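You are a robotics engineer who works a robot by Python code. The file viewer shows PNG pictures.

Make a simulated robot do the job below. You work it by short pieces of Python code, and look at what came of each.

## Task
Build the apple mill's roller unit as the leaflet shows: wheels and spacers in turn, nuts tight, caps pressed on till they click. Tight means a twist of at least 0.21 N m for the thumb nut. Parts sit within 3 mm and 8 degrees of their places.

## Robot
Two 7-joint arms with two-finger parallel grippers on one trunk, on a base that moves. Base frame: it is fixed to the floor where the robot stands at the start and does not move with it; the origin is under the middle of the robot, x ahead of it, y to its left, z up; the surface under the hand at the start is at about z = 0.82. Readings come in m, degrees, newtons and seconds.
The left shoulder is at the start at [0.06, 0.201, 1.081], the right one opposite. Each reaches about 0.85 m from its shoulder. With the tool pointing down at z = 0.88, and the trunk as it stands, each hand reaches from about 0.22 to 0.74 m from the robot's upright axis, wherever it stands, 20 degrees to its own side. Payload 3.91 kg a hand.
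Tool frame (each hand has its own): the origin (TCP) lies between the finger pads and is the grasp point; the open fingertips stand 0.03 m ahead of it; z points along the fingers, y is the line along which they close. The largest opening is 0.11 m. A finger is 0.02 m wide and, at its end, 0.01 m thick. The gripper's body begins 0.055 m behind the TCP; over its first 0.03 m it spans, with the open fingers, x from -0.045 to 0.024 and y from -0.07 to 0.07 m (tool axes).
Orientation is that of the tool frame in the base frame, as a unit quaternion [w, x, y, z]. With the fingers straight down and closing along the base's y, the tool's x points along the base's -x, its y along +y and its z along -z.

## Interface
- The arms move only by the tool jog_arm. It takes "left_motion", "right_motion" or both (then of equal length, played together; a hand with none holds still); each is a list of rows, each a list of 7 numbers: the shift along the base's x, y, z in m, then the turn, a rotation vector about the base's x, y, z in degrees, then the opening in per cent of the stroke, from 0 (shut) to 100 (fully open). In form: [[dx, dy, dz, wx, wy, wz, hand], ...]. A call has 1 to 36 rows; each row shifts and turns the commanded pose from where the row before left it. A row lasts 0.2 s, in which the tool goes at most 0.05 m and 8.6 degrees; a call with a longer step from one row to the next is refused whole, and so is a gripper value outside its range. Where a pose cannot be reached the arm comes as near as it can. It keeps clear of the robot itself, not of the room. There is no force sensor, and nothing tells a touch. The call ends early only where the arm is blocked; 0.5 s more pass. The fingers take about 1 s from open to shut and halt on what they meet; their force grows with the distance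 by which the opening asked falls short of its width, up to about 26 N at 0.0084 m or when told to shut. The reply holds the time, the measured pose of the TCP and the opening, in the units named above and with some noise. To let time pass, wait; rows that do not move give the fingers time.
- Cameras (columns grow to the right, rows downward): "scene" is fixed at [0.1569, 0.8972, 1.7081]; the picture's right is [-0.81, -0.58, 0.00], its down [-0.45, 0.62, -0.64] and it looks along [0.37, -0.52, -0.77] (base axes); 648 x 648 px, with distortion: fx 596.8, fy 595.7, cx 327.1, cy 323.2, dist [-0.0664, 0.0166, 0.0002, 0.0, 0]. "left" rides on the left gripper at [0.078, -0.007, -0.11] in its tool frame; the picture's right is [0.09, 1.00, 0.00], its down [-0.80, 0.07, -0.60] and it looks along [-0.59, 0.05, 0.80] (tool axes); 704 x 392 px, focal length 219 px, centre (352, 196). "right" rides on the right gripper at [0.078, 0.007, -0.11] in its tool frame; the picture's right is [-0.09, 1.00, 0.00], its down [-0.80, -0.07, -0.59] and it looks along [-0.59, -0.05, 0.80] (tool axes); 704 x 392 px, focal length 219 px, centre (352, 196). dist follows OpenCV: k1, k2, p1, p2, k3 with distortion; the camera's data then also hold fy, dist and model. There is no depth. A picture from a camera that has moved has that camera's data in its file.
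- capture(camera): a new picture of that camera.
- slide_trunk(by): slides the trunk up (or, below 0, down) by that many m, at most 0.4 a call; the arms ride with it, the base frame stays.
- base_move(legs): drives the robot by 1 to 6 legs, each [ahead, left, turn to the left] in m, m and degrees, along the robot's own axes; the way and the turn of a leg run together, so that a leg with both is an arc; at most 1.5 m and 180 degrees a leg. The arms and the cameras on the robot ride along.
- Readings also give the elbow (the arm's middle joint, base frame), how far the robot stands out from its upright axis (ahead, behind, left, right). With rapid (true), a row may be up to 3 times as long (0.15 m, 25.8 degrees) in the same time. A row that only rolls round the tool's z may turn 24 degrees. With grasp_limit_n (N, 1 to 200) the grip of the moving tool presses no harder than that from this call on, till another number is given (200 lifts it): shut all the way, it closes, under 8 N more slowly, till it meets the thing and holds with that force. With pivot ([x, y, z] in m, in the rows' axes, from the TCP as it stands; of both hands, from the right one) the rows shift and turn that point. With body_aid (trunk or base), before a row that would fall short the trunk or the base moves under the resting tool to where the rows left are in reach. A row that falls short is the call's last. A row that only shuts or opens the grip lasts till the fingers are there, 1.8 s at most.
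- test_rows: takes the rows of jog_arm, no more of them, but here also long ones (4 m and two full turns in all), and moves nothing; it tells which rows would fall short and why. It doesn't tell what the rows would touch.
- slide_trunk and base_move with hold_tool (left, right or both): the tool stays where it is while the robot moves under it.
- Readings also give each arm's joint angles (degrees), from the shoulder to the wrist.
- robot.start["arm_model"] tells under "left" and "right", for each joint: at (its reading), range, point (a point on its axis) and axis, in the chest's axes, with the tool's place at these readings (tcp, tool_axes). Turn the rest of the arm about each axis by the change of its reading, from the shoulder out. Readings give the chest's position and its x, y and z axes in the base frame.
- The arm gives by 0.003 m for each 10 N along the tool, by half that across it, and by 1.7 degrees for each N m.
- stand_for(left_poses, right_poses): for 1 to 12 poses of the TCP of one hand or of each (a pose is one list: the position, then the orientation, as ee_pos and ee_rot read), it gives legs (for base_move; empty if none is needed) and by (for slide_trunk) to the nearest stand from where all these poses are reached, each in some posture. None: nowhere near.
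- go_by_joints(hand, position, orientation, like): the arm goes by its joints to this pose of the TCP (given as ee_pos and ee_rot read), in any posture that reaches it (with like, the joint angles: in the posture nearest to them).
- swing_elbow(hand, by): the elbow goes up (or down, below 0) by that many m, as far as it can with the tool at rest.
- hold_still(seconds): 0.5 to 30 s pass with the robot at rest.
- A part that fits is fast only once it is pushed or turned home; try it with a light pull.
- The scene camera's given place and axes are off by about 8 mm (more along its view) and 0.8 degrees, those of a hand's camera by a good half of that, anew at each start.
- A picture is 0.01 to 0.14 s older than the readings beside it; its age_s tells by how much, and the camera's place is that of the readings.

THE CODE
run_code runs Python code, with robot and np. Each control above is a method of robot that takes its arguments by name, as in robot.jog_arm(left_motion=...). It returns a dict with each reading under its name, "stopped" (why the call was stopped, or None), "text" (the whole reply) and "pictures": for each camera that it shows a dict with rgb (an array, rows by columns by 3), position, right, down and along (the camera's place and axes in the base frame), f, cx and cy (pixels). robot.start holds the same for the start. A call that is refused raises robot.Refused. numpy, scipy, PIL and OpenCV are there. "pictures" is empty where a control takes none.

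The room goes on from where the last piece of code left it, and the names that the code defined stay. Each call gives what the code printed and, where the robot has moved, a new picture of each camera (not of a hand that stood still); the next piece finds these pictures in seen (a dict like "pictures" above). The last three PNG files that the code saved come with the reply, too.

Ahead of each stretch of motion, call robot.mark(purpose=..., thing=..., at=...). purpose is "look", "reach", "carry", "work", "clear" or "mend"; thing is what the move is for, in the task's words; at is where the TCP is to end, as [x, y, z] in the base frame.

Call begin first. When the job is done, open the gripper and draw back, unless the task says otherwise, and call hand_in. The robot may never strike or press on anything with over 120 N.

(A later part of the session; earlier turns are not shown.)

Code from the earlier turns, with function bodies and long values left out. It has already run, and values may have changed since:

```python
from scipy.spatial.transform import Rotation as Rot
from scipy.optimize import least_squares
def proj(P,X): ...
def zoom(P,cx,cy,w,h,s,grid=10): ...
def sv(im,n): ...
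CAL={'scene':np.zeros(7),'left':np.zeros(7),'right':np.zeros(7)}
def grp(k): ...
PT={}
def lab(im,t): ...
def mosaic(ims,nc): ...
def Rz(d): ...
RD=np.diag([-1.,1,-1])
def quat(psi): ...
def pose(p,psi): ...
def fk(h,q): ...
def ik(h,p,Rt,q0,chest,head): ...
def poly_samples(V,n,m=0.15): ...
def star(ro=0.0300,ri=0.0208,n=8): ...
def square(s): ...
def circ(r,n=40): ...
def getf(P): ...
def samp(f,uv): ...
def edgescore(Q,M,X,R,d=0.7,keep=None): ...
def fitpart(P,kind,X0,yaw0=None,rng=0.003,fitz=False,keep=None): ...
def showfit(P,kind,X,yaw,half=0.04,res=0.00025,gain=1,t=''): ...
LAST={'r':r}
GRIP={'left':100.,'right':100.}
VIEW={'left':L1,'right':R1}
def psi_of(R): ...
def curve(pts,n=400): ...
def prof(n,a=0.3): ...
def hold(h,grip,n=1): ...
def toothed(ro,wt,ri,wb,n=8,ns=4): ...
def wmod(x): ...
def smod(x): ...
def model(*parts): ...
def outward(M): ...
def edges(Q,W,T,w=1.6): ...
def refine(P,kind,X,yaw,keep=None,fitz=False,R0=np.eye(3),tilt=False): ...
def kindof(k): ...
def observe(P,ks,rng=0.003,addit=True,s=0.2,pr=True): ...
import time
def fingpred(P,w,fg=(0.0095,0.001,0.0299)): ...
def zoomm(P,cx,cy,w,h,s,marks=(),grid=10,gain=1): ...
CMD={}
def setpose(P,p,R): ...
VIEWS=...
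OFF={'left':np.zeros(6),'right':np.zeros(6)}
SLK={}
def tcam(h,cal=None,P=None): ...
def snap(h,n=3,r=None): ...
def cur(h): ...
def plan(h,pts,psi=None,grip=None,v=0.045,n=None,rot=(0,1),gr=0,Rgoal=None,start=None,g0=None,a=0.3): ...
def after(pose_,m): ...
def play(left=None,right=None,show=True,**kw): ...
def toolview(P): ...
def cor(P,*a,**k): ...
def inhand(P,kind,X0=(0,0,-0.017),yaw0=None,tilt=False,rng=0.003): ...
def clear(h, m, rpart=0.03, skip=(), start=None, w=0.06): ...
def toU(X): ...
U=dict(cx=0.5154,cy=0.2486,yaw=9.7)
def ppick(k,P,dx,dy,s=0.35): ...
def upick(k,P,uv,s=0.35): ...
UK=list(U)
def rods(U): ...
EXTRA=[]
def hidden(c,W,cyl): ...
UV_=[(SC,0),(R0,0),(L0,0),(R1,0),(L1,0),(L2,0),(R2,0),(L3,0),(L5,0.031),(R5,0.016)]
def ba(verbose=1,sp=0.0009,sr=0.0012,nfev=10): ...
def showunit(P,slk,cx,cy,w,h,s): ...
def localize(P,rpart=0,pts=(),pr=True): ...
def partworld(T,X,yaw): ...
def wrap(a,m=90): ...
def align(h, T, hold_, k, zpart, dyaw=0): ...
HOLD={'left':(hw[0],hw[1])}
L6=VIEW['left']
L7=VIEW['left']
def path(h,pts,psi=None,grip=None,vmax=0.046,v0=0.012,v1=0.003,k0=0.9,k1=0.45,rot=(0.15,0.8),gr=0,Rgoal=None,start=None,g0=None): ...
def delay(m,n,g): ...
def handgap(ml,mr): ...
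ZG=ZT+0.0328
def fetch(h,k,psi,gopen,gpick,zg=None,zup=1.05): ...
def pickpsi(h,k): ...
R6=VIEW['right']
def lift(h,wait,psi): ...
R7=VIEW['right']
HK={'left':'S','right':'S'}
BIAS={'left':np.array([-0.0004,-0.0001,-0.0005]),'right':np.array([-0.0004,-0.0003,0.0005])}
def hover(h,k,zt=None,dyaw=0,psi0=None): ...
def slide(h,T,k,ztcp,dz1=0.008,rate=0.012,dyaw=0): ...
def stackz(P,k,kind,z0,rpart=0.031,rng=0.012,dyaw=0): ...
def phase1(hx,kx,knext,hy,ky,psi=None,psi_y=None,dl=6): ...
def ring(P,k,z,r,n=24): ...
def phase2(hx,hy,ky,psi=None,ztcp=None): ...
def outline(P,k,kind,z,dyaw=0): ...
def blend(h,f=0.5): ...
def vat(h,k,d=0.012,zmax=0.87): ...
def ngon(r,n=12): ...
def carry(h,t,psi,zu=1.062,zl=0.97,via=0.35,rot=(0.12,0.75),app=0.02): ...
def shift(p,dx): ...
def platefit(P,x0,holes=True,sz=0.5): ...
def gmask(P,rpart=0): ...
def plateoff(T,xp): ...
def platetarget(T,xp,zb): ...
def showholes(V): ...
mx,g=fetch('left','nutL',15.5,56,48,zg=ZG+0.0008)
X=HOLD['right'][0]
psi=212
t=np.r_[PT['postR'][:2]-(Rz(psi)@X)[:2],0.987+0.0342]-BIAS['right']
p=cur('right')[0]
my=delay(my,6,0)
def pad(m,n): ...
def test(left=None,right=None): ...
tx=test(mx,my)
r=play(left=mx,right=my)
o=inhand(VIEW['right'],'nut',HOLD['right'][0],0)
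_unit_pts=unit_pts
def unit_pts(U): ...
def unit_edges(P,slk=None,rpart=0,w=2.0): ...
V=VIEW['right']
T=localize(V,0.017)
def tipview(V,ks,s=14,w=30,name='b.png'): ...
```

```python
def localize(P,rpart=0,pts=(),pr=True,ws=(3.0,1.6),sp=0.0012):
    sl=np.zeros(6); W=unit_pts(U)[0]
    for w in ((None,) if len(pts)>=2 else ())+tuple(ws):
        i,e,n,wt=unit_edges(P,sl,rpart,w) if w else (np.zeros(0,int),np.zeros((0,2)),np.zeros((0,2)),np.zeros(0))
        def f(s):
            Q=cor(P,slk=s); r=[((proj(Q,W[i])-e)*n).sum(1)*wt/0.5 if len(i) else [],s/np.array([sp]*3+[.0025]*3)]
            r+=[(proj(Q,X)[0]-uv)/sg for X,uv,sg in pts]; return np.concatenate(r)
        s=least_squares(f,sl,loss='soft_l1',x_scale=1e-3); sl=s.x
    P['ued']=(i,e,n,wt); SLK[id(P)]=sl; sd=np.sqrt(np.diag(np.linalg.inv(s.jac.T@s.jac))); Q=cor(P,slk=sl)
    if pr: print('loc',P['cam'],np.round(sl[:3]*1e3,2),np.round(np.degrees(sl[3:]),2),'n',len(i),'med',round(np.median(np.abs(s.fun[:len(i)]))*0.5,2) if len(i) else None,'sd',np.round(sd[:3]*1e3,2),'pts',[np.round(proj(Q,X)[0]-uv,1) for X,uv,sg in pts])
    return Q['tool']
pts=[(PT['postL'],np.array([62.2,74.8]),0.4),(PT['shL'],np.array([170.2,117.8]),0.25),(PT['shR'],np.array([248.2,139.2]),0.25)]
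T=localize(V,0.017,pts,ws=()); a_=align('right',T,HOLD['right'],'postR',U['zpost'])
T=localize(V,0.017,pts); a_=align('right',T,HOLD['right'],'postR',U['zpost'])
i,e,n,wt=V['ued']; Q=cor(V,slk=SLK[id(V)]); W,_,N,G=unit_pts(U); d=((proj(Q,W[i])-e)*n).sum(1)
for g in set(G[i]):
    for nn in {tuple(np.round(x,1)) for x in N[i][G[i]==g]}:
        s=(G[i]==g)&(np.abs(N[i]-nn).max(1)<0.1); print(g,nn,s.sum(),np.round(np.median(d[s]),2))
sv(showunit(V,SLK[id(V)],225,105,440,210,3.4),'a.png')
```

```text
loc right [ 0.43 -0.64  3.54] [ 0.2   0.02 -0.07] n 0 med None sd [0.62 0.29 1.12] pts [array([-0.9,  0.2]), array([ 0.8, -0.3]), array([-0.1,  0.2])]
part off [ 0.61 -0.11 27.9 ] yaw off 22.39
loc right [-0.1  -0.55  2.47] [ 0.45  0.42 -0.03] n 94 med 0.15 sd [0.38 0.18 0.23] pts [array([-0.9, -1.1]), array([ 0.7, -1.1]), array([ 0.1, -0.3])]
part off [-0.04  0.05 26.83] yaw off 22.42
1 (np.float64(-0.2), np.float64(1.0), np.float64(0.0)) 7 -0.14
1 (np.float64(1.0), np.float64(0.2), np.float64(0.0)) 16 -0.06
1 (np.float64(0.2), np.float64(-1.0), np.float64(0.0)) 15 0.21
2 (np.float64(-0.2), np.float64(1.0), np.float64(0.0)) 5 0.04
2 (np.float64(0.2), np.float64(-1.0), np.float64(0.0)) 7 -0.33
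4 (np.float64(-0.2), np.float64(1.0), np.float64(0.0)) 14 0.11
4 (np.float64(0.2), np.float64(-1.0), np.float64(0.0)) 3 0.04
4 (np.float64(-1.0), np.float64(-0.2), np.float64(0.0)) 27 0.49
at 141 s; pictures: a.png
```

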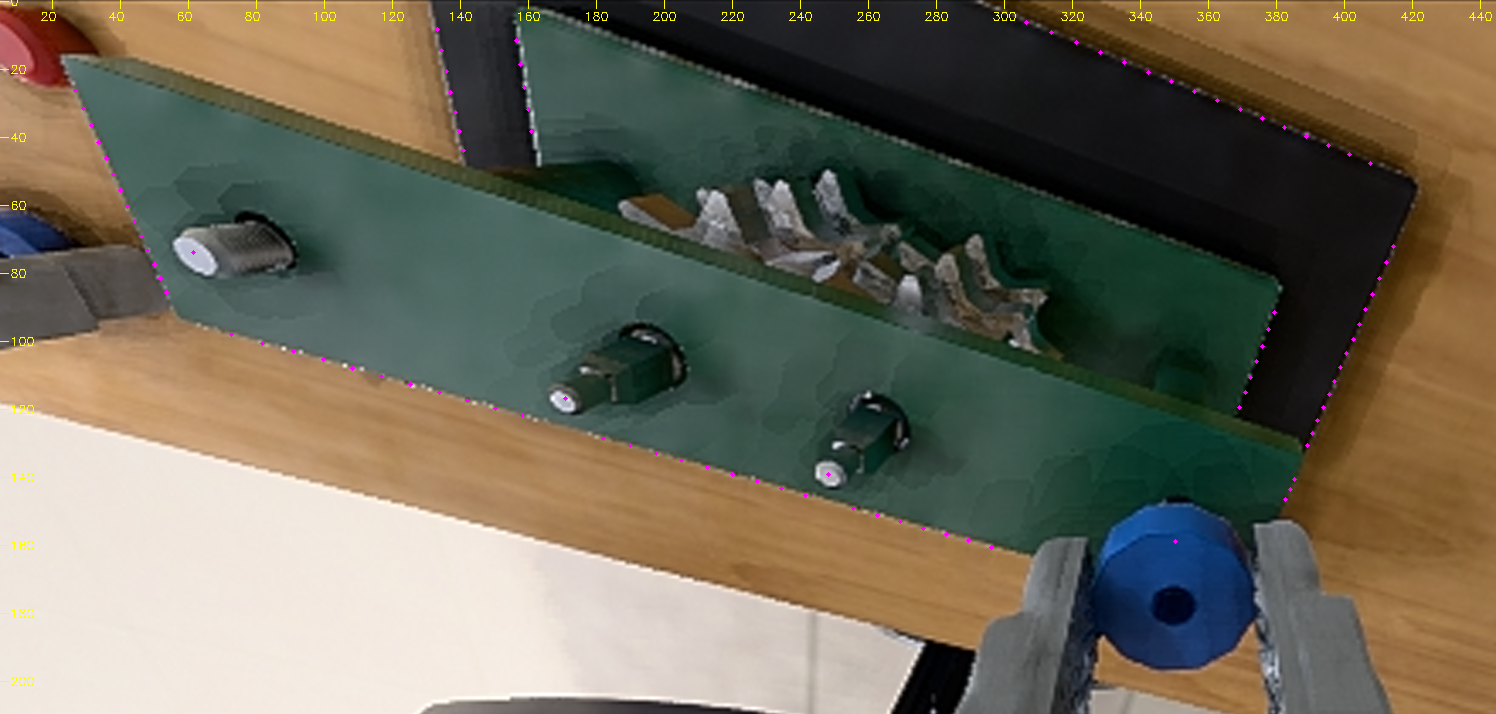

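```python
Lv=[X for X in VIEWS if X['cam']=='left' and 'ued' in X]; Rv=[X for X in VIEWS if X['cam']=='right' and 'ued' in X]
print([(i,np.round(X['cmd'][0][2],4),round(psi_of(X['cmd'][1]))) for i,X in enumerate(Lv)]); print([(i,np.round(X['cmd'][0][2],4),round(psi_of(X['cmd'][1]))) for i,X in enumerate(Rv)])
Vn=V; Vw,Vp1,Vp2,Vp3=Lv[-5],Lv[-3],Lv[-2],Lv[-1]
for k,P,uv in (('shL',L6,(347.0,181.7)),('shR',Vw,(346.3,179.2)),('shL',Vw,(402.9,136.6)),('shL',Vp1,(348.9,141.5)),('postL',Vp1,(359.3,4.7)),('shL',Vp2,(350.4,149.0)),('shR',Vp2,(345.6,206.9)),
  ('shL',Vp3,(348.5,166.2)),('shR',Vp3,(343.8,229.2)),('postL',Vn,(62.2,74.8)),('shL',Vn,(170.2,117.8)),('shR',Vn,(248.2,139.2)),('postR',R6,(276.3,88.9))): upick(k,P,uv,0.25)
Vs4=[X for X in Rv if 85<psi_of(X['cmd'][1])<100]
for P in [p for p,_ in UV_]+[L6,L7,Vw,Vp1,Vp2,Vp3,R6,R7]+Vs4:
    P['frozen']=True
    if not any(P is p for p,_ in UV_): UV_.append((P,0))
UV_.append((Vn,0.017)); UK=UK+['zp','pdu','pdv']
U0_=dict(U); CAL0={k:v.copy() for k,v in CAL.items()}; OFF0={k:v.copy() for k,v in OFF.items()}
sv(np.hstack([zoom(R6,276,89,24,24,16,5),zoom(L7,484,146,24,24,16,5),zoom(R7,203,142,24,24,16,5)]),'a.png')
_up2=unit_pts
def unit_pts(Ux): return _up2({**U,**Ux})
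t0=time.time(); ba(nfev=6,sr=0.002); print(time.time()-t0)
```

```text
[(0, np.float64(1.1711), 10), (1, np.float64(0.925), -7), (2, np.float64(0.8529), -7), (3, np.float64(1.0469), -36), (4, np.float64(1.0092), -36), (5, np.float64(0.9452), -36), (6, np.float64(1.0437), -36), (7, np.float64(1.0111), -36), (8, np.float64(0.9443), -36), (9, np.float64(1.0112), -36), (10, np.float64(0.9447), -36), (11, np.float64(1.0111), -34), (12, np.float64(0.9449), -34), (13, np.float64(1.0114), -36), (14, np.float64(1.0044), -36), (15, np.float64(0.954), -36), (16, np.float64(1.0107), -35), (17, np.float64(0.9683), -35), (18, np.float64(1.0122), -36), (19, np.float64(0.9694), -36), (20, np.float64(1.0197), -80), (21, np.float64(1.0102), -80), (22, np.float64(0.985), -80)]
[(0, np.float64(1.0977), 10), (1, np.float64(0.925), 79), (2, np.float64(1.0513), 54), (3, np.float64(1.046), 54), (4, np.float64(0.9468), 54), (5, np.float64(1.0141), 55), (6, np.float64(0.9463), 55), (7, np.float64(1.0133), 54), (8, np.float64(0.9454), 54), (9, np.float64(1.0137), 55), (10, np.float64(0.9465), 55), (11, np.float64(1.0132), 92), (12, np.float64(0.9552), 92), (13, np.float64(1.0212), -148)]
scene [-0.44 -2.38  0.81] [ 0.29 -0.55 -0.39] 0.0011
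left [2.03 0.18 0.73] [0.37 0.39 0.35] 0.0002
right [ 0.73 -0.91  4.44] [-0.25  0.33 -0.3 ] 0.0005
off left [-0.02 -1.4   0.64] [-0.06  0.02  0.01]
off right [-1.21 -2.14 -0.22] [-0.02  0.06 -0.03]
finger [0.0095 0.0009 0.0298]
{'zG': 0.8346, 'zW': 0.8363, 'zcap': 0.8345, 'znut': 0.8379, 'zpl': 0.8456}
{'cx': 0.5152, 'cy': 0.2483, 'yaw': 9.5317, 'zk': 0.838, 'zg': 0.8549, 'zl': 0.8407, 'ku0': -0.079, 'ku1': 0.0789, 'kv': 0.1488, 'gu': 0.0401, 'gv': 0.1151, 'lu0': -0.0712, 'lu1': -0.0486, 'lv': 0.0503, 'pv': 0.0921, 'sv': 0.0229, 'zpost': 0.9786, 'ztip': 0.9931, 'zsho': 0.9528, 'rsho': 0.009, 'zp': 0.9655, 'pu': 0.0221, 'pvl': 0.115, 'pdu': 0.0007, 'pdv': -0.0002}
med 0.06719371751506742 cost 162.2086943255327
left 2 [ 0.25  0.48 -0.45] [ 0.16 -0.13 -0.02] (131, np.float64(0.05))
left 2 [ 0.38  0.06 -0.61] [ 0.23  0.01 -0.04] (108, np.float64(0.07))
left 2 [-0.25  0.51 -0.56] [ 0.1   0.   -0.03] (97, np.float64(0.08))
left 2 [0.44 0.16 0.13] [ 0.08  0.02 -0.04] (89, np.float64(0.09))
right 3 [ 0.14 -0.31  1.6 ] [ 0.35  0.36 -0.  ] (94, np.float64(0.09))
right 1 [-0.05 -0.02 -0.29] [ 0.03  0.21 -0.  ] (174, np.float64(0.07))
left 0 [-0.53 -0.42 -0.08] [0.01 0.01 0.01] (146, np.float64(0.05))
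right 0 [-0.37 -0.23  0.2 ] [-0.08  0.07  0.13] (156, np.float64(0.1))
right 0 [ 0.18 -0.06  0.57] [-0.07  0.07  0.2 ] (158, np.float64(0.08))
right 0 [ 0.02 -0.59  0.35] [ 0.05 -0.   -0.13] (134, np.float64(0.07))
postL [0.5    0.3391 0.9786] [ 0.2  0.2 -0.  -0.3 -0.   0.1 -0.  -0.3 -0.1 -0.1  0.  -0.2 -0.   0.  -0.6 -0.7]
postR [0.5305 0.1575 0.9786] [ 0.1  0.2 -0.2 -0.  -0.3 -0.1  1.5 -0.7 -1.   0.2]
shL [0.5114 0.2709 0.9931] [ 0.4 -0.5 -0.  -0.5  0.6  0.4 -0.   0.2  0.1 -0.4 -0.   0.1  0.   0.1  0.1  0.1  0.4 -0.   0.3 -0.6]
shR [0.519  0.2257 0.9931] [ 0.  -0.3 -0.4 -0.4 -0.1 -0.1 -0.2  0.3 -0.   0.3 -0.1 -0.5 -0.2 -0.  -0.4 -0.   0.   0.2]
11.843755722045898
at 141 s; pictures: a.png
```

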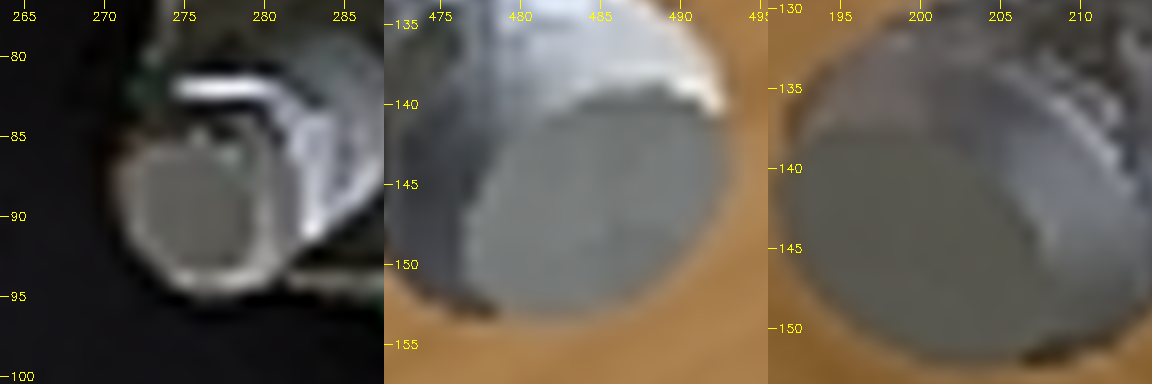

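```python
BIAS={'left':np.array([0.0,0.0002,-0.0002]),'right':np.array([0.0,-0.0002,0.0004])}
def centre(h,T,X,k,ztop,level=0.7):
    p,R=cur(h); W=T[0]+T[1]@RD@X; Rg=Rz(psi_of(T[1]))@RD; w=Rot.from_matrix(Rg@T[1].T).as_rotvec()*level; dR=Rot.from_rotvec(w).as_matrix()
    pg=np.r_[PT[k][:2],ztop]-dR@T[1]@RD@X; print('part off',np.round((W-PT[k])*1e3,2),'top z %.4f'%W[2],'tilt',np.round(np.degrees(T[1][:2,2]),2))
    return p+pg-T[0],dR@R
T=cor(Vn,slk=SLK[id(Vn)])['tool']; HN=0.0171
pg,Rg=centre('right',T,HOLD['right'][0],'postR',0.9745+HN); p=cur('right')[0]; print(pg-p)
m1=plan('right',[np.r_[pg[:2],p[2]-0.006]],Rgoal=Rg,n=2,a=0.01); m2=path('right',[pg],start=after(cur('right'),m1),vmax=0.003,v0=0.003,v1=0.0015)
my=delay(np.vstack([m1,m2]),1,0)
mx=lift('left',[0.43,0.50,1.03],60)
print(test(mx,my),handgap(mx,my))
robot.mark(purpose="carry",thing="thumb nut",at=pg.tolist())
play(left=mx,right=my,grasp_limit_n=14)
V=VIEW['right']; o=inhand(V,'nut',HOLD['right'][0],0,tilt=True)
o2=inhand(VIEW['left'],'nut',HOLD['left'][0],0)
SLK[id(V)]=SLK[id(Vn)].copy(); tipview(V,['postL','shL','shR'])
```

```text
part off [ 0.2   0.11 26.94] top z 1.0055 tilt [-0.47  0.44]
[-0.0003 -0.     -0.0139]
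every row is in reach [0.41 0.41 0.41 0.4  0.4  0.39 0.38 0.38 0.37 0.36]
left n 10 t 145.1 p [0.43 0.5  1.03] psi 60.00 w 0.0313 cam [ 1.  -0.7  1.8] [ 0.35 -0.17 -0.12] rd [ 1.3 -1.8  0.3] q [-1.6, 6.0, -3.6, 116.3, -23.4, 58.9, 60.7] cz 1.0805
right n 10 t 145.1 p [0.5305 0.1578 1.007 ] psi -148.07 w 0.0311 cam [-0.4  0.4  1. ] [ 0.17 -0.15 -0.06] rd [-1.2 -0.7  1.3] q [11.2, 34.6, 47.5, 108.2, -45.9, 68.0, -143.3] cz 1.0805
in hand [  0.17  -0.04 -17.  ] -0.22 {'med': 0.101, 'n': 72, 'size': array([ 0.02, -0.05]), 'tilt': array([0., 0.])} | free z [ -1.39   0.06 -14.4 ] 0.46 {'med': 0.129, 'n': 71, 'size': array([ 0.01, -0.05]), 'tilt': array([-0.4,  2.5])}
in hand [ -0.12  -0.22 -16.5 ] -0.44 {'med': 0.108, 'n': 69, 'size': array([-0.24, -0.1 ]), 'tilt': array([0., 0.])} | free z [  1.17  -0.14 -18.59] -0.49 {'med': 0.102, 'n': 69, 'size': array([ 0.  , -0.02]), 'tilt': array([0., 0.])}
{'postL': [31.9, 77.9], 'shL': [152.6, 125.0], 'shR': [238.7, 148.5]}
at 145 s; pictures: scene, right, left, b.png
```

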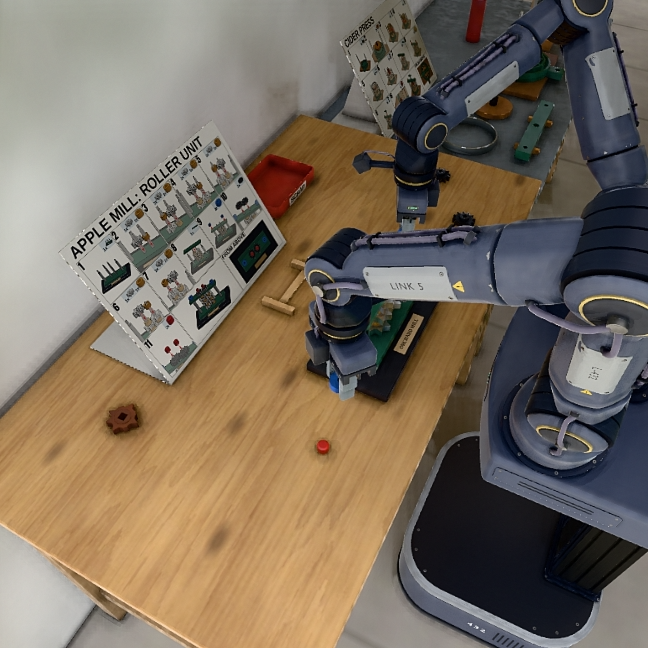

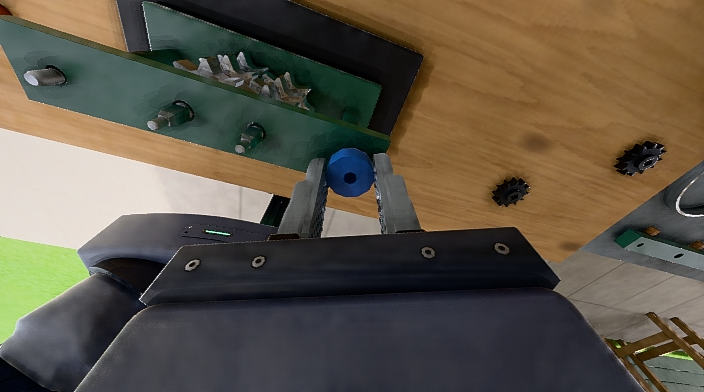

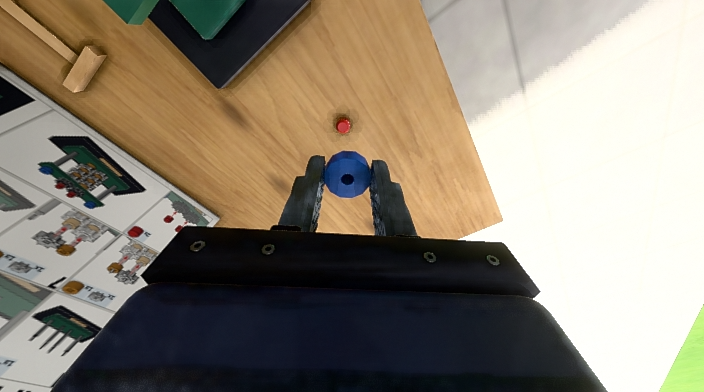

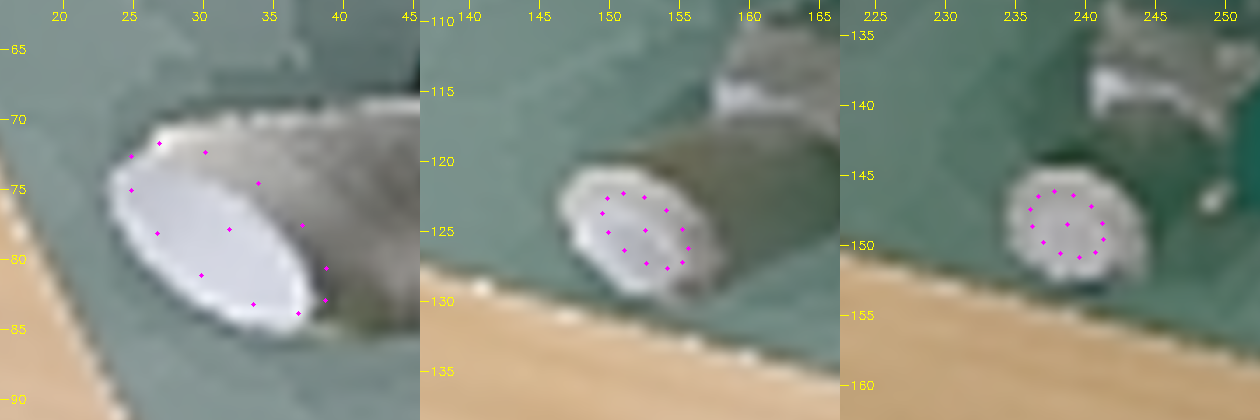

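```python
def localize2(P,rpart=0,pts=(),sl0=None,ws=(2.5,1.5),pr=True,sp=0.002):
    sl=np.zeros(6) if sl0 is None else sl0.copy(); W=unit_pts(U)[0]
    for w in ws:
        i,e,n,wt=unit_edges(P,sl,rpart,w)
        def f(s):
            Q=cor(P,slk=s); r=[((proj(Q,W[i])-e)*n).sum(1)*wt/0.5 if len(i) else [],s/np.array([sp]*3+[.004]*3)]
            r+=[(proj(Q,X)[0]-uv)/sg for X,uv,sg in pts]; return np.concatenate(r)
        s=least_squares(f,sl,loss='soft_l1',x_scale=1e-3); sl=s.x
    P['ued']=(i,e,n,wt); SLK[id(P)]=sl; sd=np.sqrt(np.diag(np.linalg.inv(s.jac.T@s.jac))); Q=cor(P,slk=sl)
    if pr: print('loc',P['cam'],np.round(sl[:3]*1e3,2),np.round(np.degrees(sl[3:]),2),'n',len(i),'med',round(np.median(np.abs(s.fun[:len(i)]))*0.5,2) if len(i) else None,'sd',np.round(sd[:3]*1e3,2),np.round(np.degrees(sd[5]),2))
    return Q['tool']
def nutrow(V,X0):
    # the nut's place in the hand, its height taken along the tool with x held
    Q=toolview(V); X,yw,_=fitpart(Q,'nut',np.array(X0,float),0,0.003); X,yw,inf=refine(Q,'nut',X,yw)
    c=Q['position']; d=X-c; t=(X0[0]-c[0])/d[0]; Y=c+d*t; print('nut in hand',np.round(Y*1e3,2),'yaw %.1f'%wrap(yw,30),inf['med']); return Y,yw
T=localize2(V,0.017,sl0=SLK[id(Vn)]); Y,_=nutrow(V,HOLD['right'][0]); a_=centre('right',T,Y,'postR',0.99); sl_=SLK[id(V)]
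p=cur('right')[0]; robot.mark(purpose="carry",thing="thumb nut",at=(p-[0,0,0.004]).tolist())
play(right=plan('right',[p-[0,0,0.004]],n=3)); V=VIEW['right']
T=localize2(V,0.017,sl0=sl_,ws=(4,2.5,1.5)); Y,_=nutrow(V,HOLD['right'][0]); a_=centre('right',T,Y,'postR',0.99)
tipview(V,['postL','shL','shR'])
```

```text
loc right [-0.31  0.2   1.12] [ 0.2  -0.07 -0.02] n 81 med 0.08 sd [0.43 0.54 0.29] 0.11
nut in hand [  0.15  -0.04 -16.97] yaw -0.2 0.101
part off [-0.32  0.47 12.57] top z 0.9912 tilt [ 0.28 -0.01]
right n 3 t 145.8 p [0.5305 0.1578 1.003 ] psi -148.07 w 0.0313 cam [-1.5  0.3  2.2] [ 0.03 -0.14 -0.1 ] rd [-0.2 -0.4  0.5] q [11.1, 34.9, 47.2, 108.4, -46.3, 67.6, -143.0] cz 1.0806
loc right [-0.37 -0.34  2.11] [ 0.12 -0.06 -0.01] n 77 med 0.07 sd [0.42 0.53 0.31] 0.11
nut in hand [  0.15  -0.01 -16.99] yaw -0.3 0.116
part off [-0.36 -0.12  9.53] top z 0.9881 tilt [ 0.28 -0.09]
{'postL': [21.8, 78.6], 'shL': [146.9, 126.8], 'shR': [236.0, 150.7]}
at 146 s; pictures: scene, right, b.png
```

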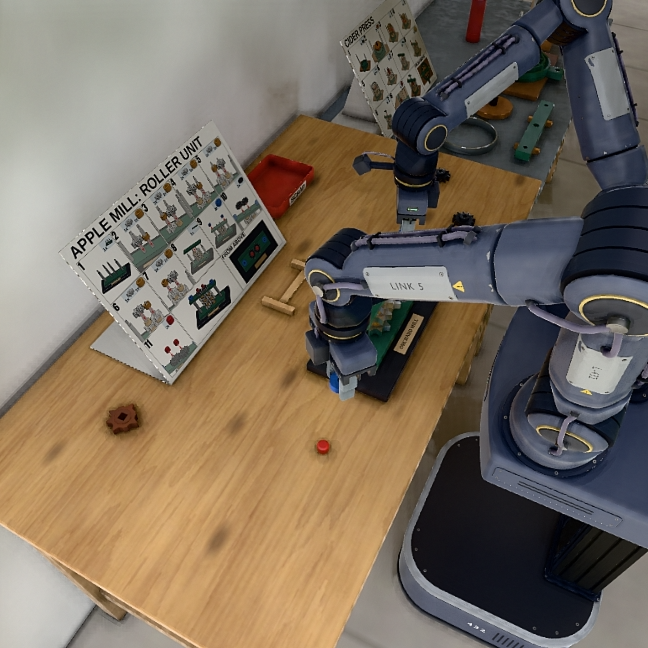

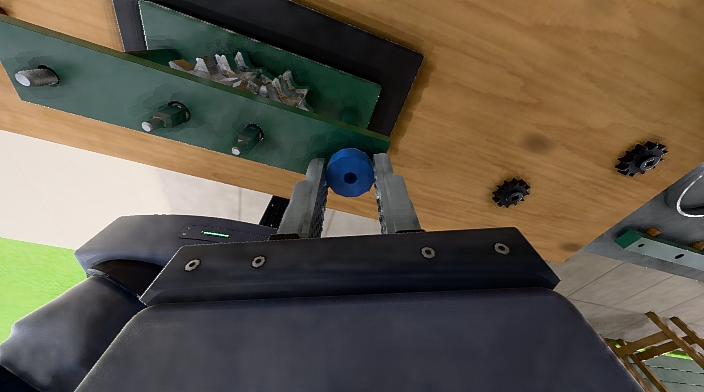

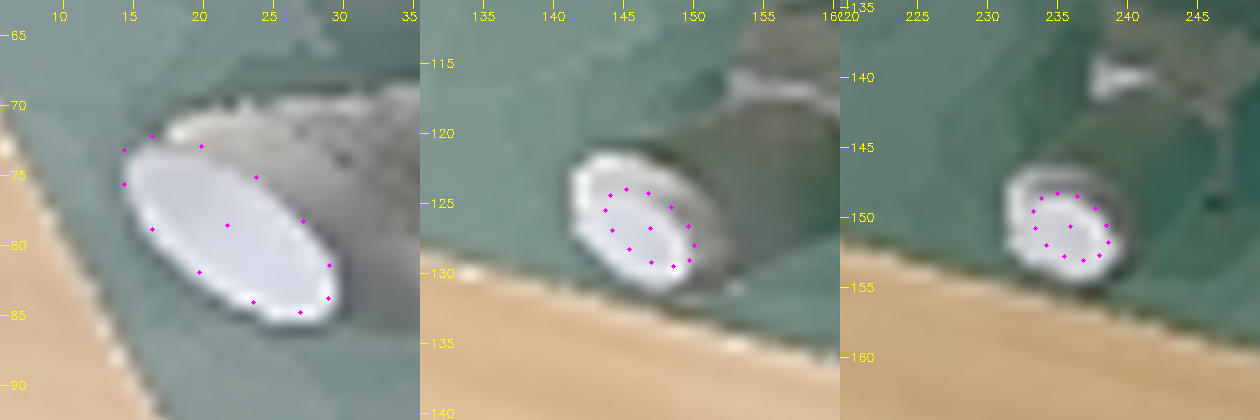

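```python
def turn(h,deg,dz,rate=8.0,ease=True,dxy=(0,0),feed=(0,1)):
    ax=CMD[h][1][:,2]; n=int(np.ceil(abs(deg)/rate))
    while True:
        u=prof(n,min(0.3,2.0/n)) if ease else np.linspace(0,1,n+1); d=np.diff(u)
        if d.max()*abs(deg)<=rate+1e-6: break
        n+=1
    fz=np.diff(np.clip((u-feed[0])/(feed[1]-feed[0]),0,1))
    return np.c_[d*dxy[0],d*dxy[1],fz*dz,d[:,None]*deg*ax,np.full(n,GRIP[h])]
def nutstate(h,k,sl0=None,ws=(4,2.5,1.5),show=True):
    V=VIEW[h]; T=localize2(V,0.017,sl0=sl0,ws=ws); Y,yw=nutrow(V,HOLD[h][0]); centre(h,T,Y,k,0.99); LAST['sl']=SLK[id(V)]
    print('psi true %.2f cmd %.2f'%(psi_of(T[1]),psi_of(cur(h)[1])),'nut yaw %.1f'%(psi_of(T[1])+wrap(yw,30)))
    if show: sv(showunit(V,SLK[id(V)],352,118,700,236,2.1),'a.png')
    return T,Y,yw
sl_=SLK[id(V)]
robot.mark(purpose="work",thing="thumb nut",at=(cur('right')[0]-[0,0,0.002]).tolist())
r=play(right=turn('right',90,-0.002,feed=(0,0.4)),grasp_limit_n=20)
T,Y,yw=nutstate('right','postR',sl_)
```

```text
right n 13 t 148.8 p [0.5305 0.1578 1.001 ] psi 121.93 w 0.031 cam [-0.6 -0.5  3.6] [-0.1  -0.18 -0.09] rd [-1.2 -0.4  3.6] q [-1.6, 29.9, 29.6, 108.2, -37.3, 61.7, -60.4] cz 1.0801
loc right [-0.07 -0.28  3.31] [ 0.01 -0.03  0.09] n 60 med 0.08 sd [0.37 1.   0.52] 0.12
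nut in hand [  0.15  -0.2  -16.53] yaw 2.4 0.219
part off [0.15 0.21 9.19] top z 0.9878 tilt [ 0.25 -0.2 ]
psi true 122.02 cmd 121.93 nut yaw 124.4
at 149 s; pictures: scene, right, a.png
```

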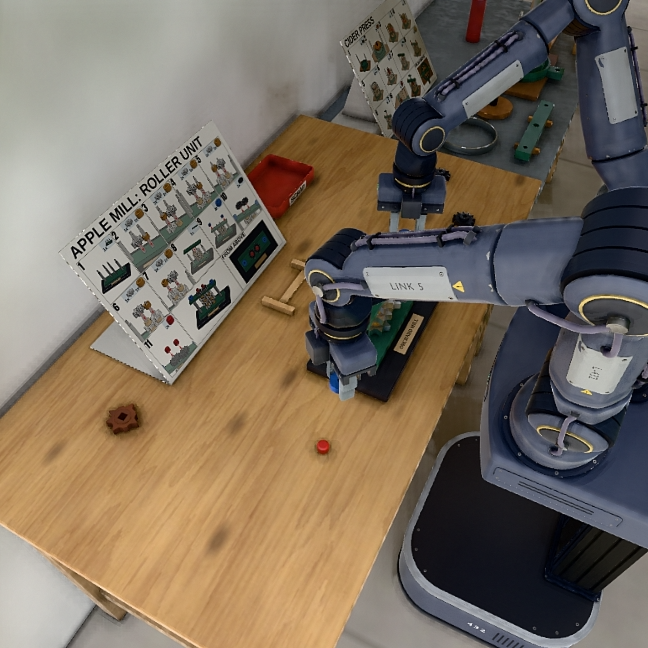

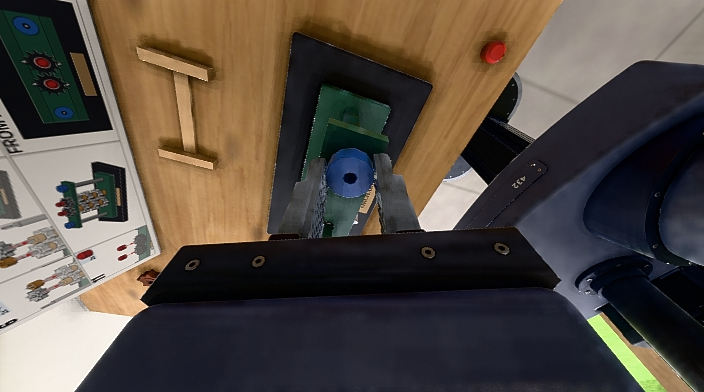

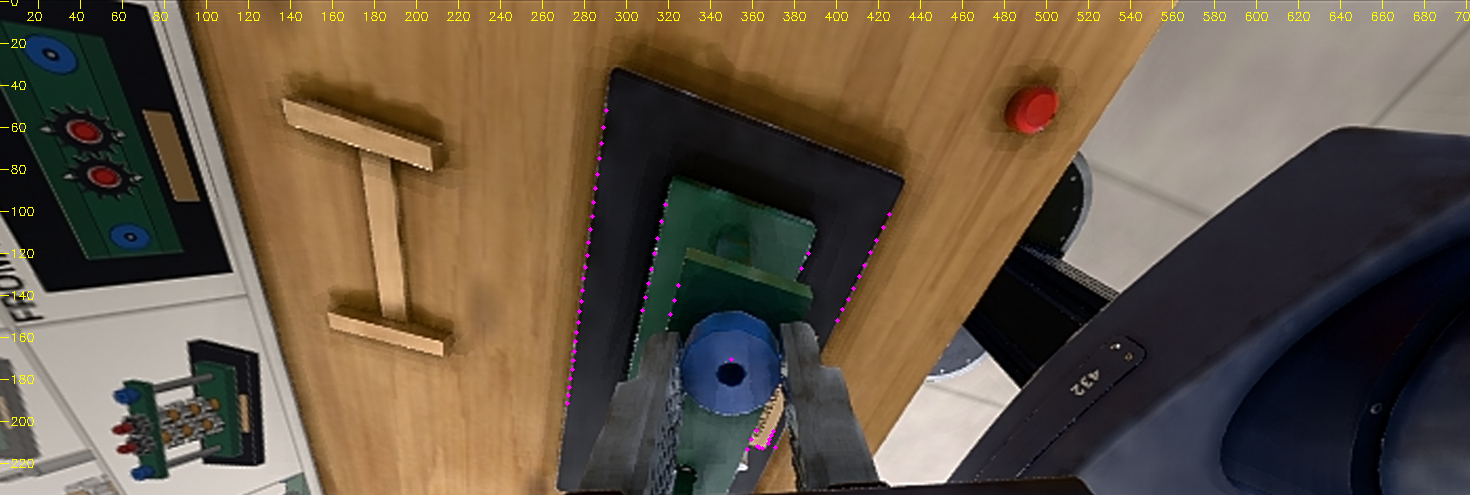

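```python
m=turn('right',210,-0.0005); print(len(m),test(right=m))
robot.mark(purpose="work",thing="thumb nut",at=(cur('right')[0]-[0,0,0.0005]).tolist())
r=play(right=m); print([l for l in r['text'].split('\n') if 'allow' in l])
T,Y,yw=nutstate('right','postR',LAST['sl'])
```

```text
28 every row is in reach
right n 28 t 154.7 p [0.5305 0.1578 1.0005] psi -88.07 w 0.031 cam [ 0.6 -1.6  2. ] [-0.21  0.08  0.02] rd [-0.3 -0.3  1.7] q [-35.6, 27.8, -14.1, 108.2, -15.3, 53.6, 130.3] cz 1.0803
["right joints allow a turn about the tool's z of: [110.0, -340.0]"]
loc right [-0.28 -0.81  2.51] [0.01 0.03 0.02] n 104 med 0.07 sd [0.18 0.65 0.36] 0.11
nut in hand [  0.15   0.01 -16.17] yaw 2.4 0.136
part off [-0.15 -0.7   8.24] top z 0.9868 tilt [ 0.18 -0.21]
psi true -88.05 cmd -88.07 nut yaw -85.7
at 155 s; pictures: scene, right, a.png
```

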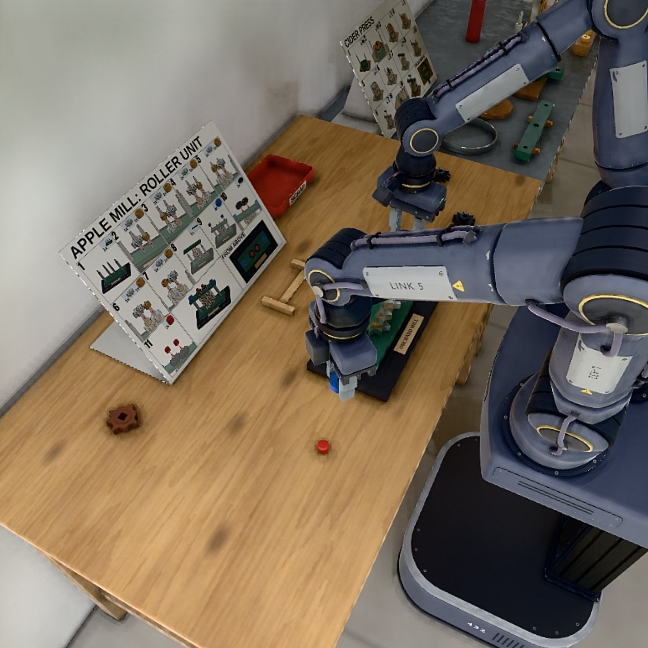

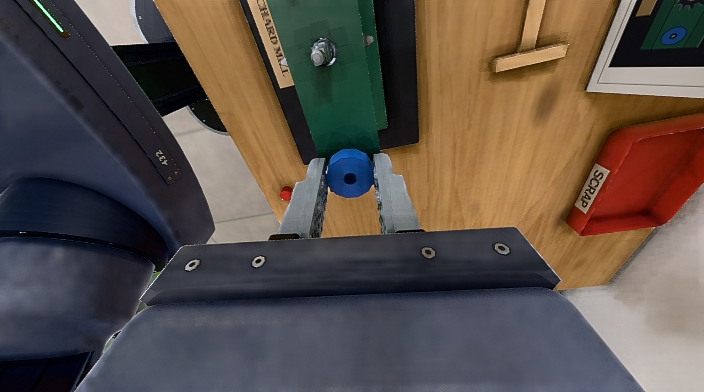

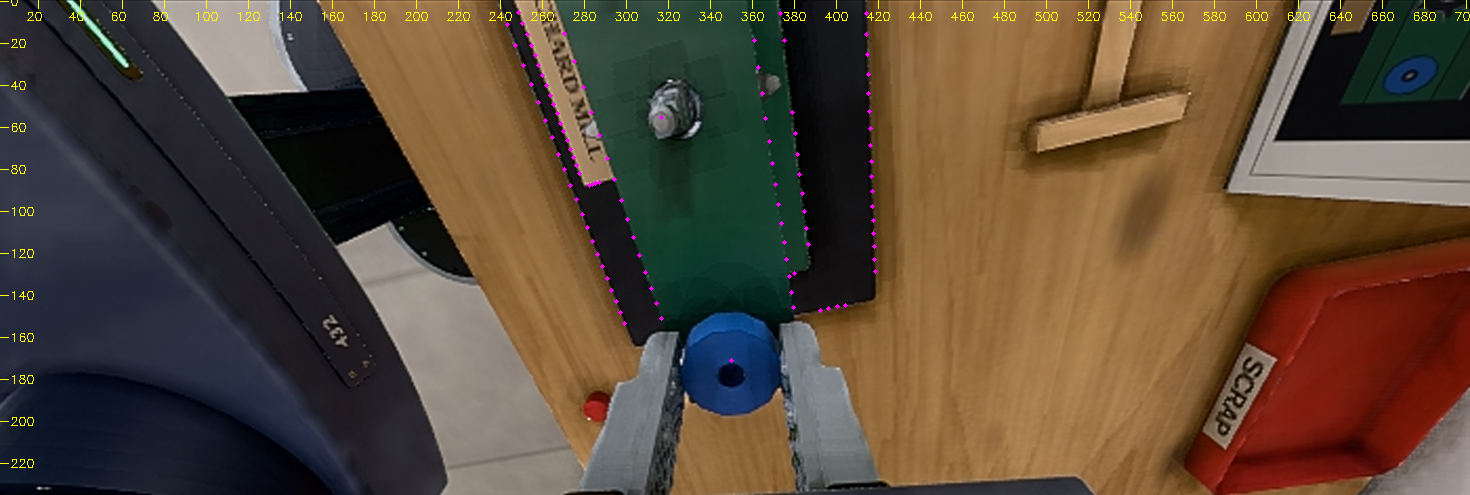

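```python
def regrip(h,back,dz=0,gopen=44):
    g=GRIP[h]; GRIP[h]=gopen; m=turn(h,-back,0,rate=23); GRIP[h]=g
    z=[np.array([[0,0,dz,0,0,0,gopen]])] if dz else []
    return np.vstack([hold(h,gopen),m]+z+[hold(h,0)])
m=regrip('right',302.3); print(len(m),test(right=m))
robot.mark(purpose="work",thing="thumb nut",at=cur('right')[0].tolist())
r=play(right=m); T,Y,yw=nutstate('right','postR',np.zeros(6),ws=(5,3,1.5)); tipview(VIEW['right'],['postL','shL','shR'])
```

```text
17 every row is in reach
right n 17 t 160.0 p [0.5305 0.1578 1.0005] psi -145.77 w 0.03 cam [-0.8 -0.3  0.8] [-0.02  0.17  0.11] rd [-1.1 -0.   0.3] q [11.7, 35.9, 48.0, 108.3, -47.2, 68.0, -144.9] cz 1.0816
loc right [-0.08 -0.04  1.27] [0.08 0.06 0.05] n 69 med 0.06 sd [0.44 0.65 0.52] 0.11
nut in hand [  0.15   0.05 -13.5 ] yaw 0.1 0.121
part off [-0.08  0.12  9.68] top z 0.9883 tilt [ 0.15 -0.14]
psi true -145.72 cmd -145.77 nut yaw -145.6
{'postL': [6.6, 64.5], 'shL': [140.9, 121.2], 'shR': [234.0, 149.5]}
at 160 s; pictures: scene, right, a.png, b.png
```

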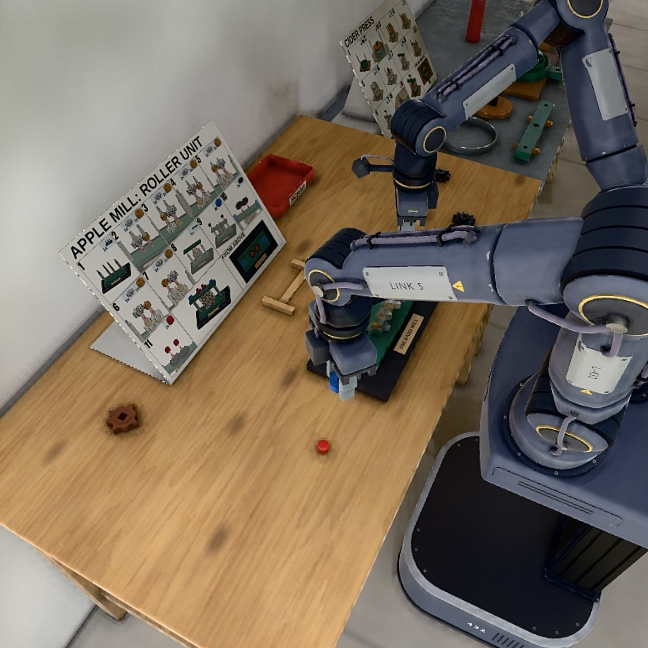

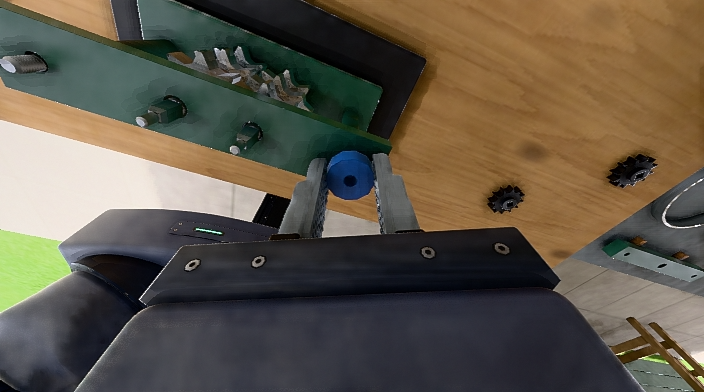

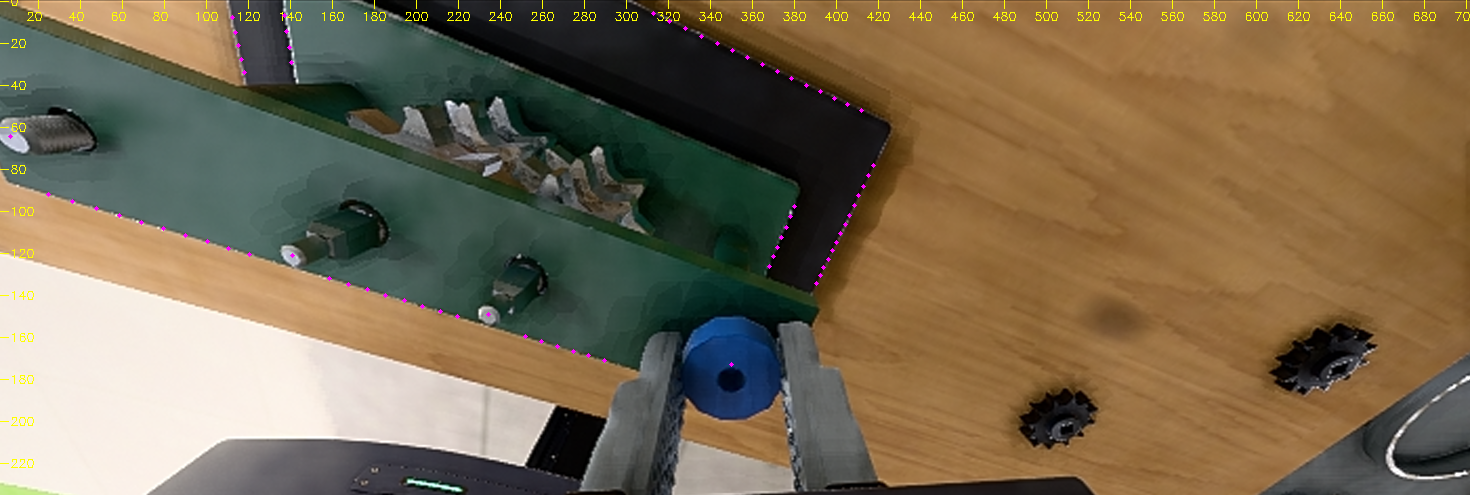

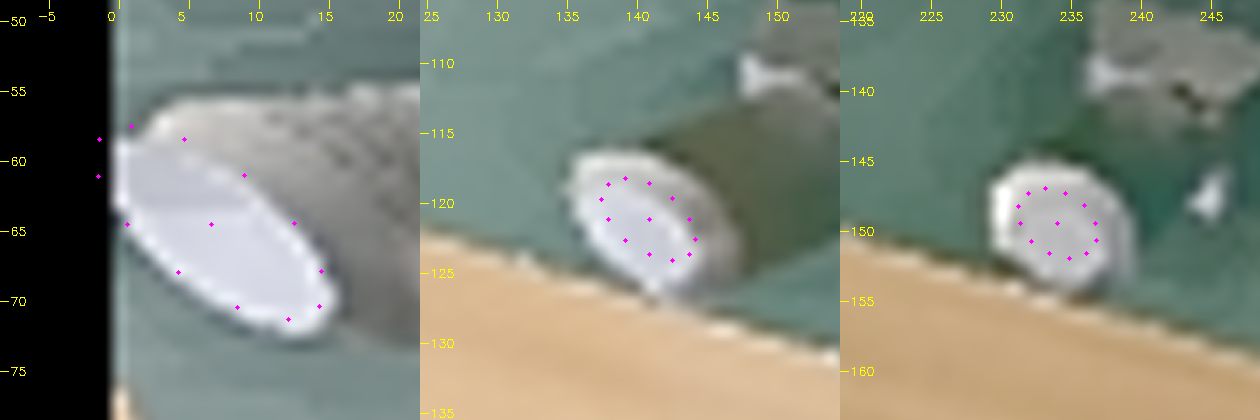

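```python
def nutstate(h,k,sl0=None,ws=(4,2.5,1.5),show=True,pts=()):
    V=VIEW[h]; T=localize2(V,0.017,sl0=sl0,ws=ws,pts=pts); Y,yw=nutrow(V,HOLD[h][0]); LAST['sl']=SLK[id(V)]
    c=cor(V,slk=SLK[id(V)])['position']; d=T[0]+T[1]@RD@Y-c; t=((PT[k]-c)[:2]@d[:2])/(d[:2]@d[:2]); W=c+t*d
    print('nut top on the stud axis %.4f'%W[2],'side off',np.round((W-PT[k])[:2]*1e3,2),'| psi true %.2f cmd %.2f'%(psi_of(T[1]),psi_of(cur(h)[1])),'nut yaw %.1f'%(psi_of(T[1])+wrap(yw,30)))
    if show: sv(showunit(V,SLK[id(V)],352,118,700,236,2.1),'a.png')
    return T,Y,yw
m0=np.array([[0,0,-0.001,0,0,0,0],[0,0,-0.001,0,0,0,0]]); m=np.vstack([m0,turn('right',330,0,rate=16)]); print(len(m),test(right=m))
robot.mark(purpose="work",thing="thumb nut",at=(cur('right')[0]-[0,0,0.002]).tolist())
r=play(right=m); T,Y,yw=nutstate('right','postR',np.r_[0,0,0.001,0,0,0],ws=(5,3,1.5))
sv(zoom(VIEW['right'],350,170,90,80,9),'b.png')
```

```text
25 every row is in reach
right n 25 t 165.4 p [0.5305 0.1578 0.9985] psi -115.77 w 0.0292 cam [0.4 1.2 0.5] [-0.33  0.15 -0.25] rd [-0.7 -0.8  0.5] q [-40.5, 28.7, -20.6, 108.4, -11.6, 52.6, 154.9] cz 1.0813
loc right [-0.87 -1.37  0.63] [-0.07  0.   -0.11] n 48 med 0.09 sd [0.53 0.82 0.86] 0.17
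nut in hand [  0.15  -0.1  -14.67] yaw 7.8 0.149
nut top on the stud axis 0.9868 side off [-0.14  0.08] | psi true -115.88 cmd -115.77 nut yaw -108.0
at 165 s; pictures: scene, right, a.png, b.png
```

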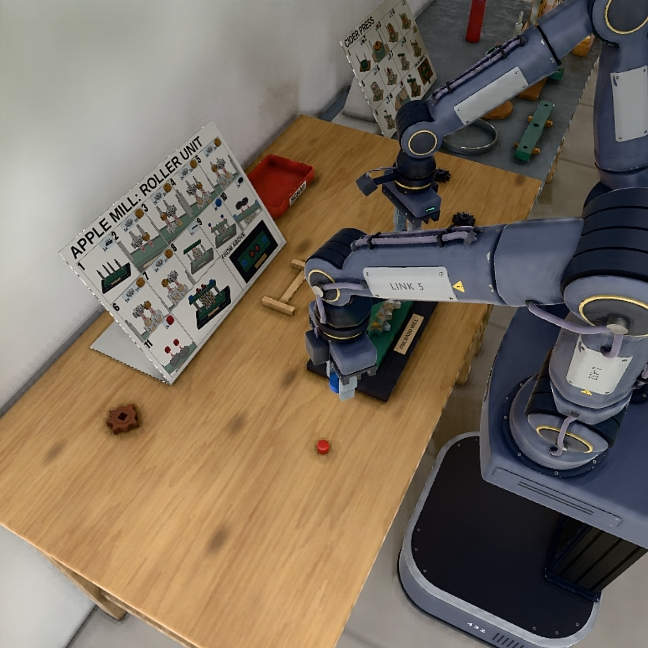

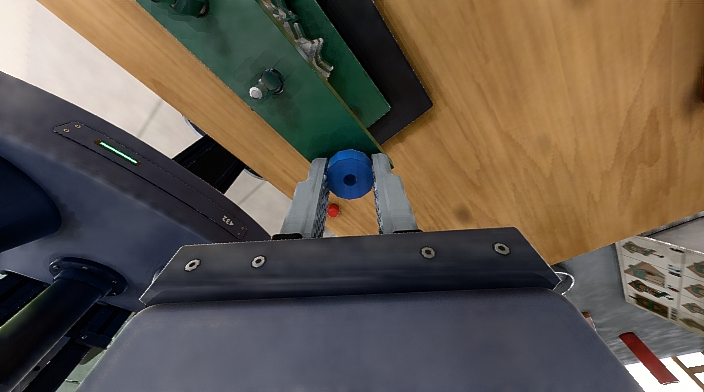

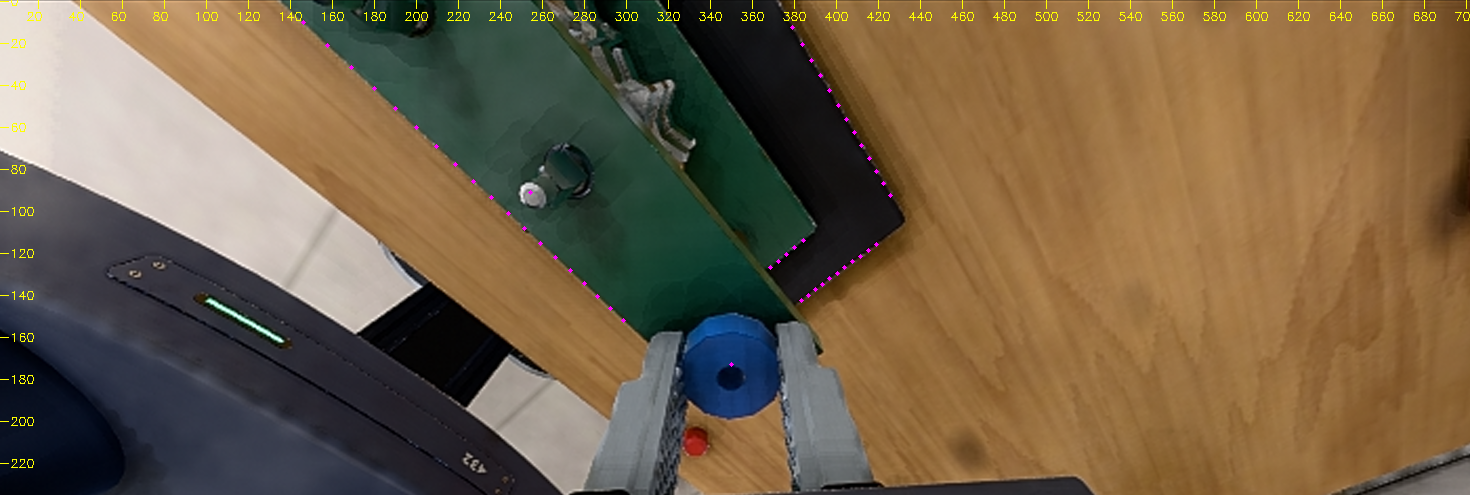

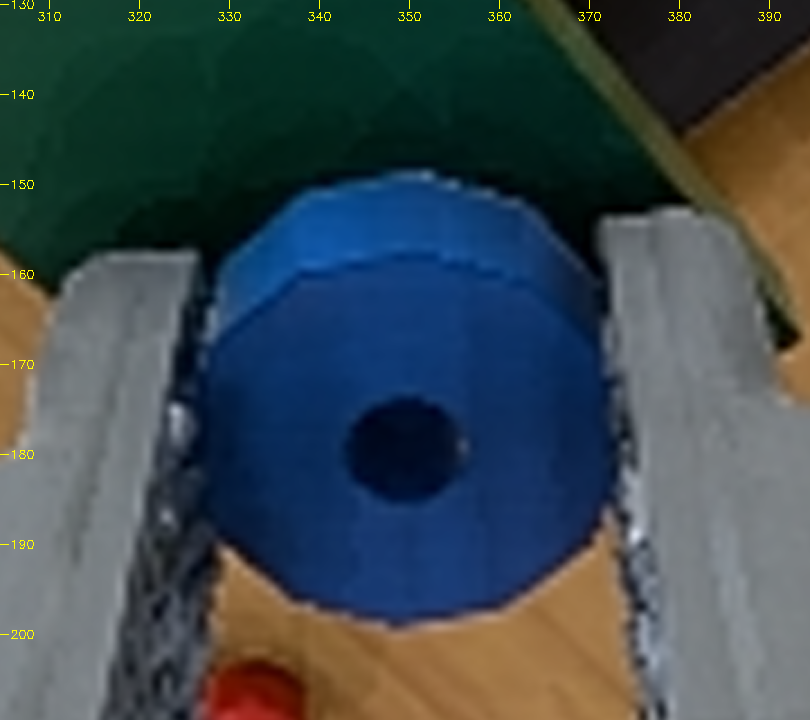

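```python
V=VIEW['right']; tipview(V,['shR'],s=20)
print(LAST['r']['text'])
for V_ in [X for X in VIEWS if X['cam']=='right'][-8:]:
    Q=toolview(V_); X,yw,_=fitpart(Q,'nut',np.array([0.00015,0,-0.016]),0,0.003); Xb,yb,inf=refine(Q,'nut',X,yw,fitz=True); print(round(V_['cmd'][0][2],4),round(psi_of(V_['cmd'][1])),V_['w'],np.round(Xb*1e3,2),round(wrap(yb,30),1),inf['med'])
```

```text
{'shR': [254.1, 91.2]}
clock: 165.4
left_ee_pos: [0.4312, 0.4983, 1.0302]
left_ee_rot: [0.0, -0.499, 0.866, 0.001]
left_width: 0.0313
left_joint angles: [-1.5, 6.1, -3.6, 116.3, -23.4, 58.9, 60.6]
left_elbow: [0.1603, 0.5012, 1.3974]
right_ee_pos: [0.5298, 0.157, 0.999]
right_ee_rot: [0.003, 0.848, 0.53, -0.002]
right_width: 0.0292
right_joint angles: [-40.5, 28.7, -20.6, 108.4, -11.6, 52.6, 154.9]
right_elbow: [0.337, 0.001, 1.3912]
right joints allow a turn about the tool's z of: [80.0, -360.0]
trunk travel left (down, up): [-0.525, 0.065]
robot x, y, heading: [0.1186, 0.1754, 9.4]
stands out: [0.477, 0.287, 0.381, 0.299]
chest position: [0.1219, 0.1729, 1.0813]
chest axes: [[0.986, 0.167, -0.0013], [-0.167, 0.986, -0.0002], [0.0013, 0.0004, 1.0]]
1.041 165 0.0314 [ -0.95   0.06 -15.21] 1.5 0.177
1.0212 -148 0.0314 [  0.1   -0.07 -16.93] -0.8 0.111
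1.0072 -148 0.0311 [  0.11  -0.04 -16.9 ] -0.3 0.097
1.0032 -148 0.0313 [ -0.07   0.   -16.62] -0.5 0.12
1.0012 122 0.031 [  0.16  -0.17 -16.43] 0.3 0.292
1.0007 -88 0.031 [  0.34  -0.01 -16.49] 2.4 0.124
1.0007 -146 0.03 [  0.92  -0.03 -14.71] 0.1 0.128
0.9987 -116 0.0292 [  0.1   -0.09 -14.58] 7.8 0.153
at 165 s; pictures: b.png
```

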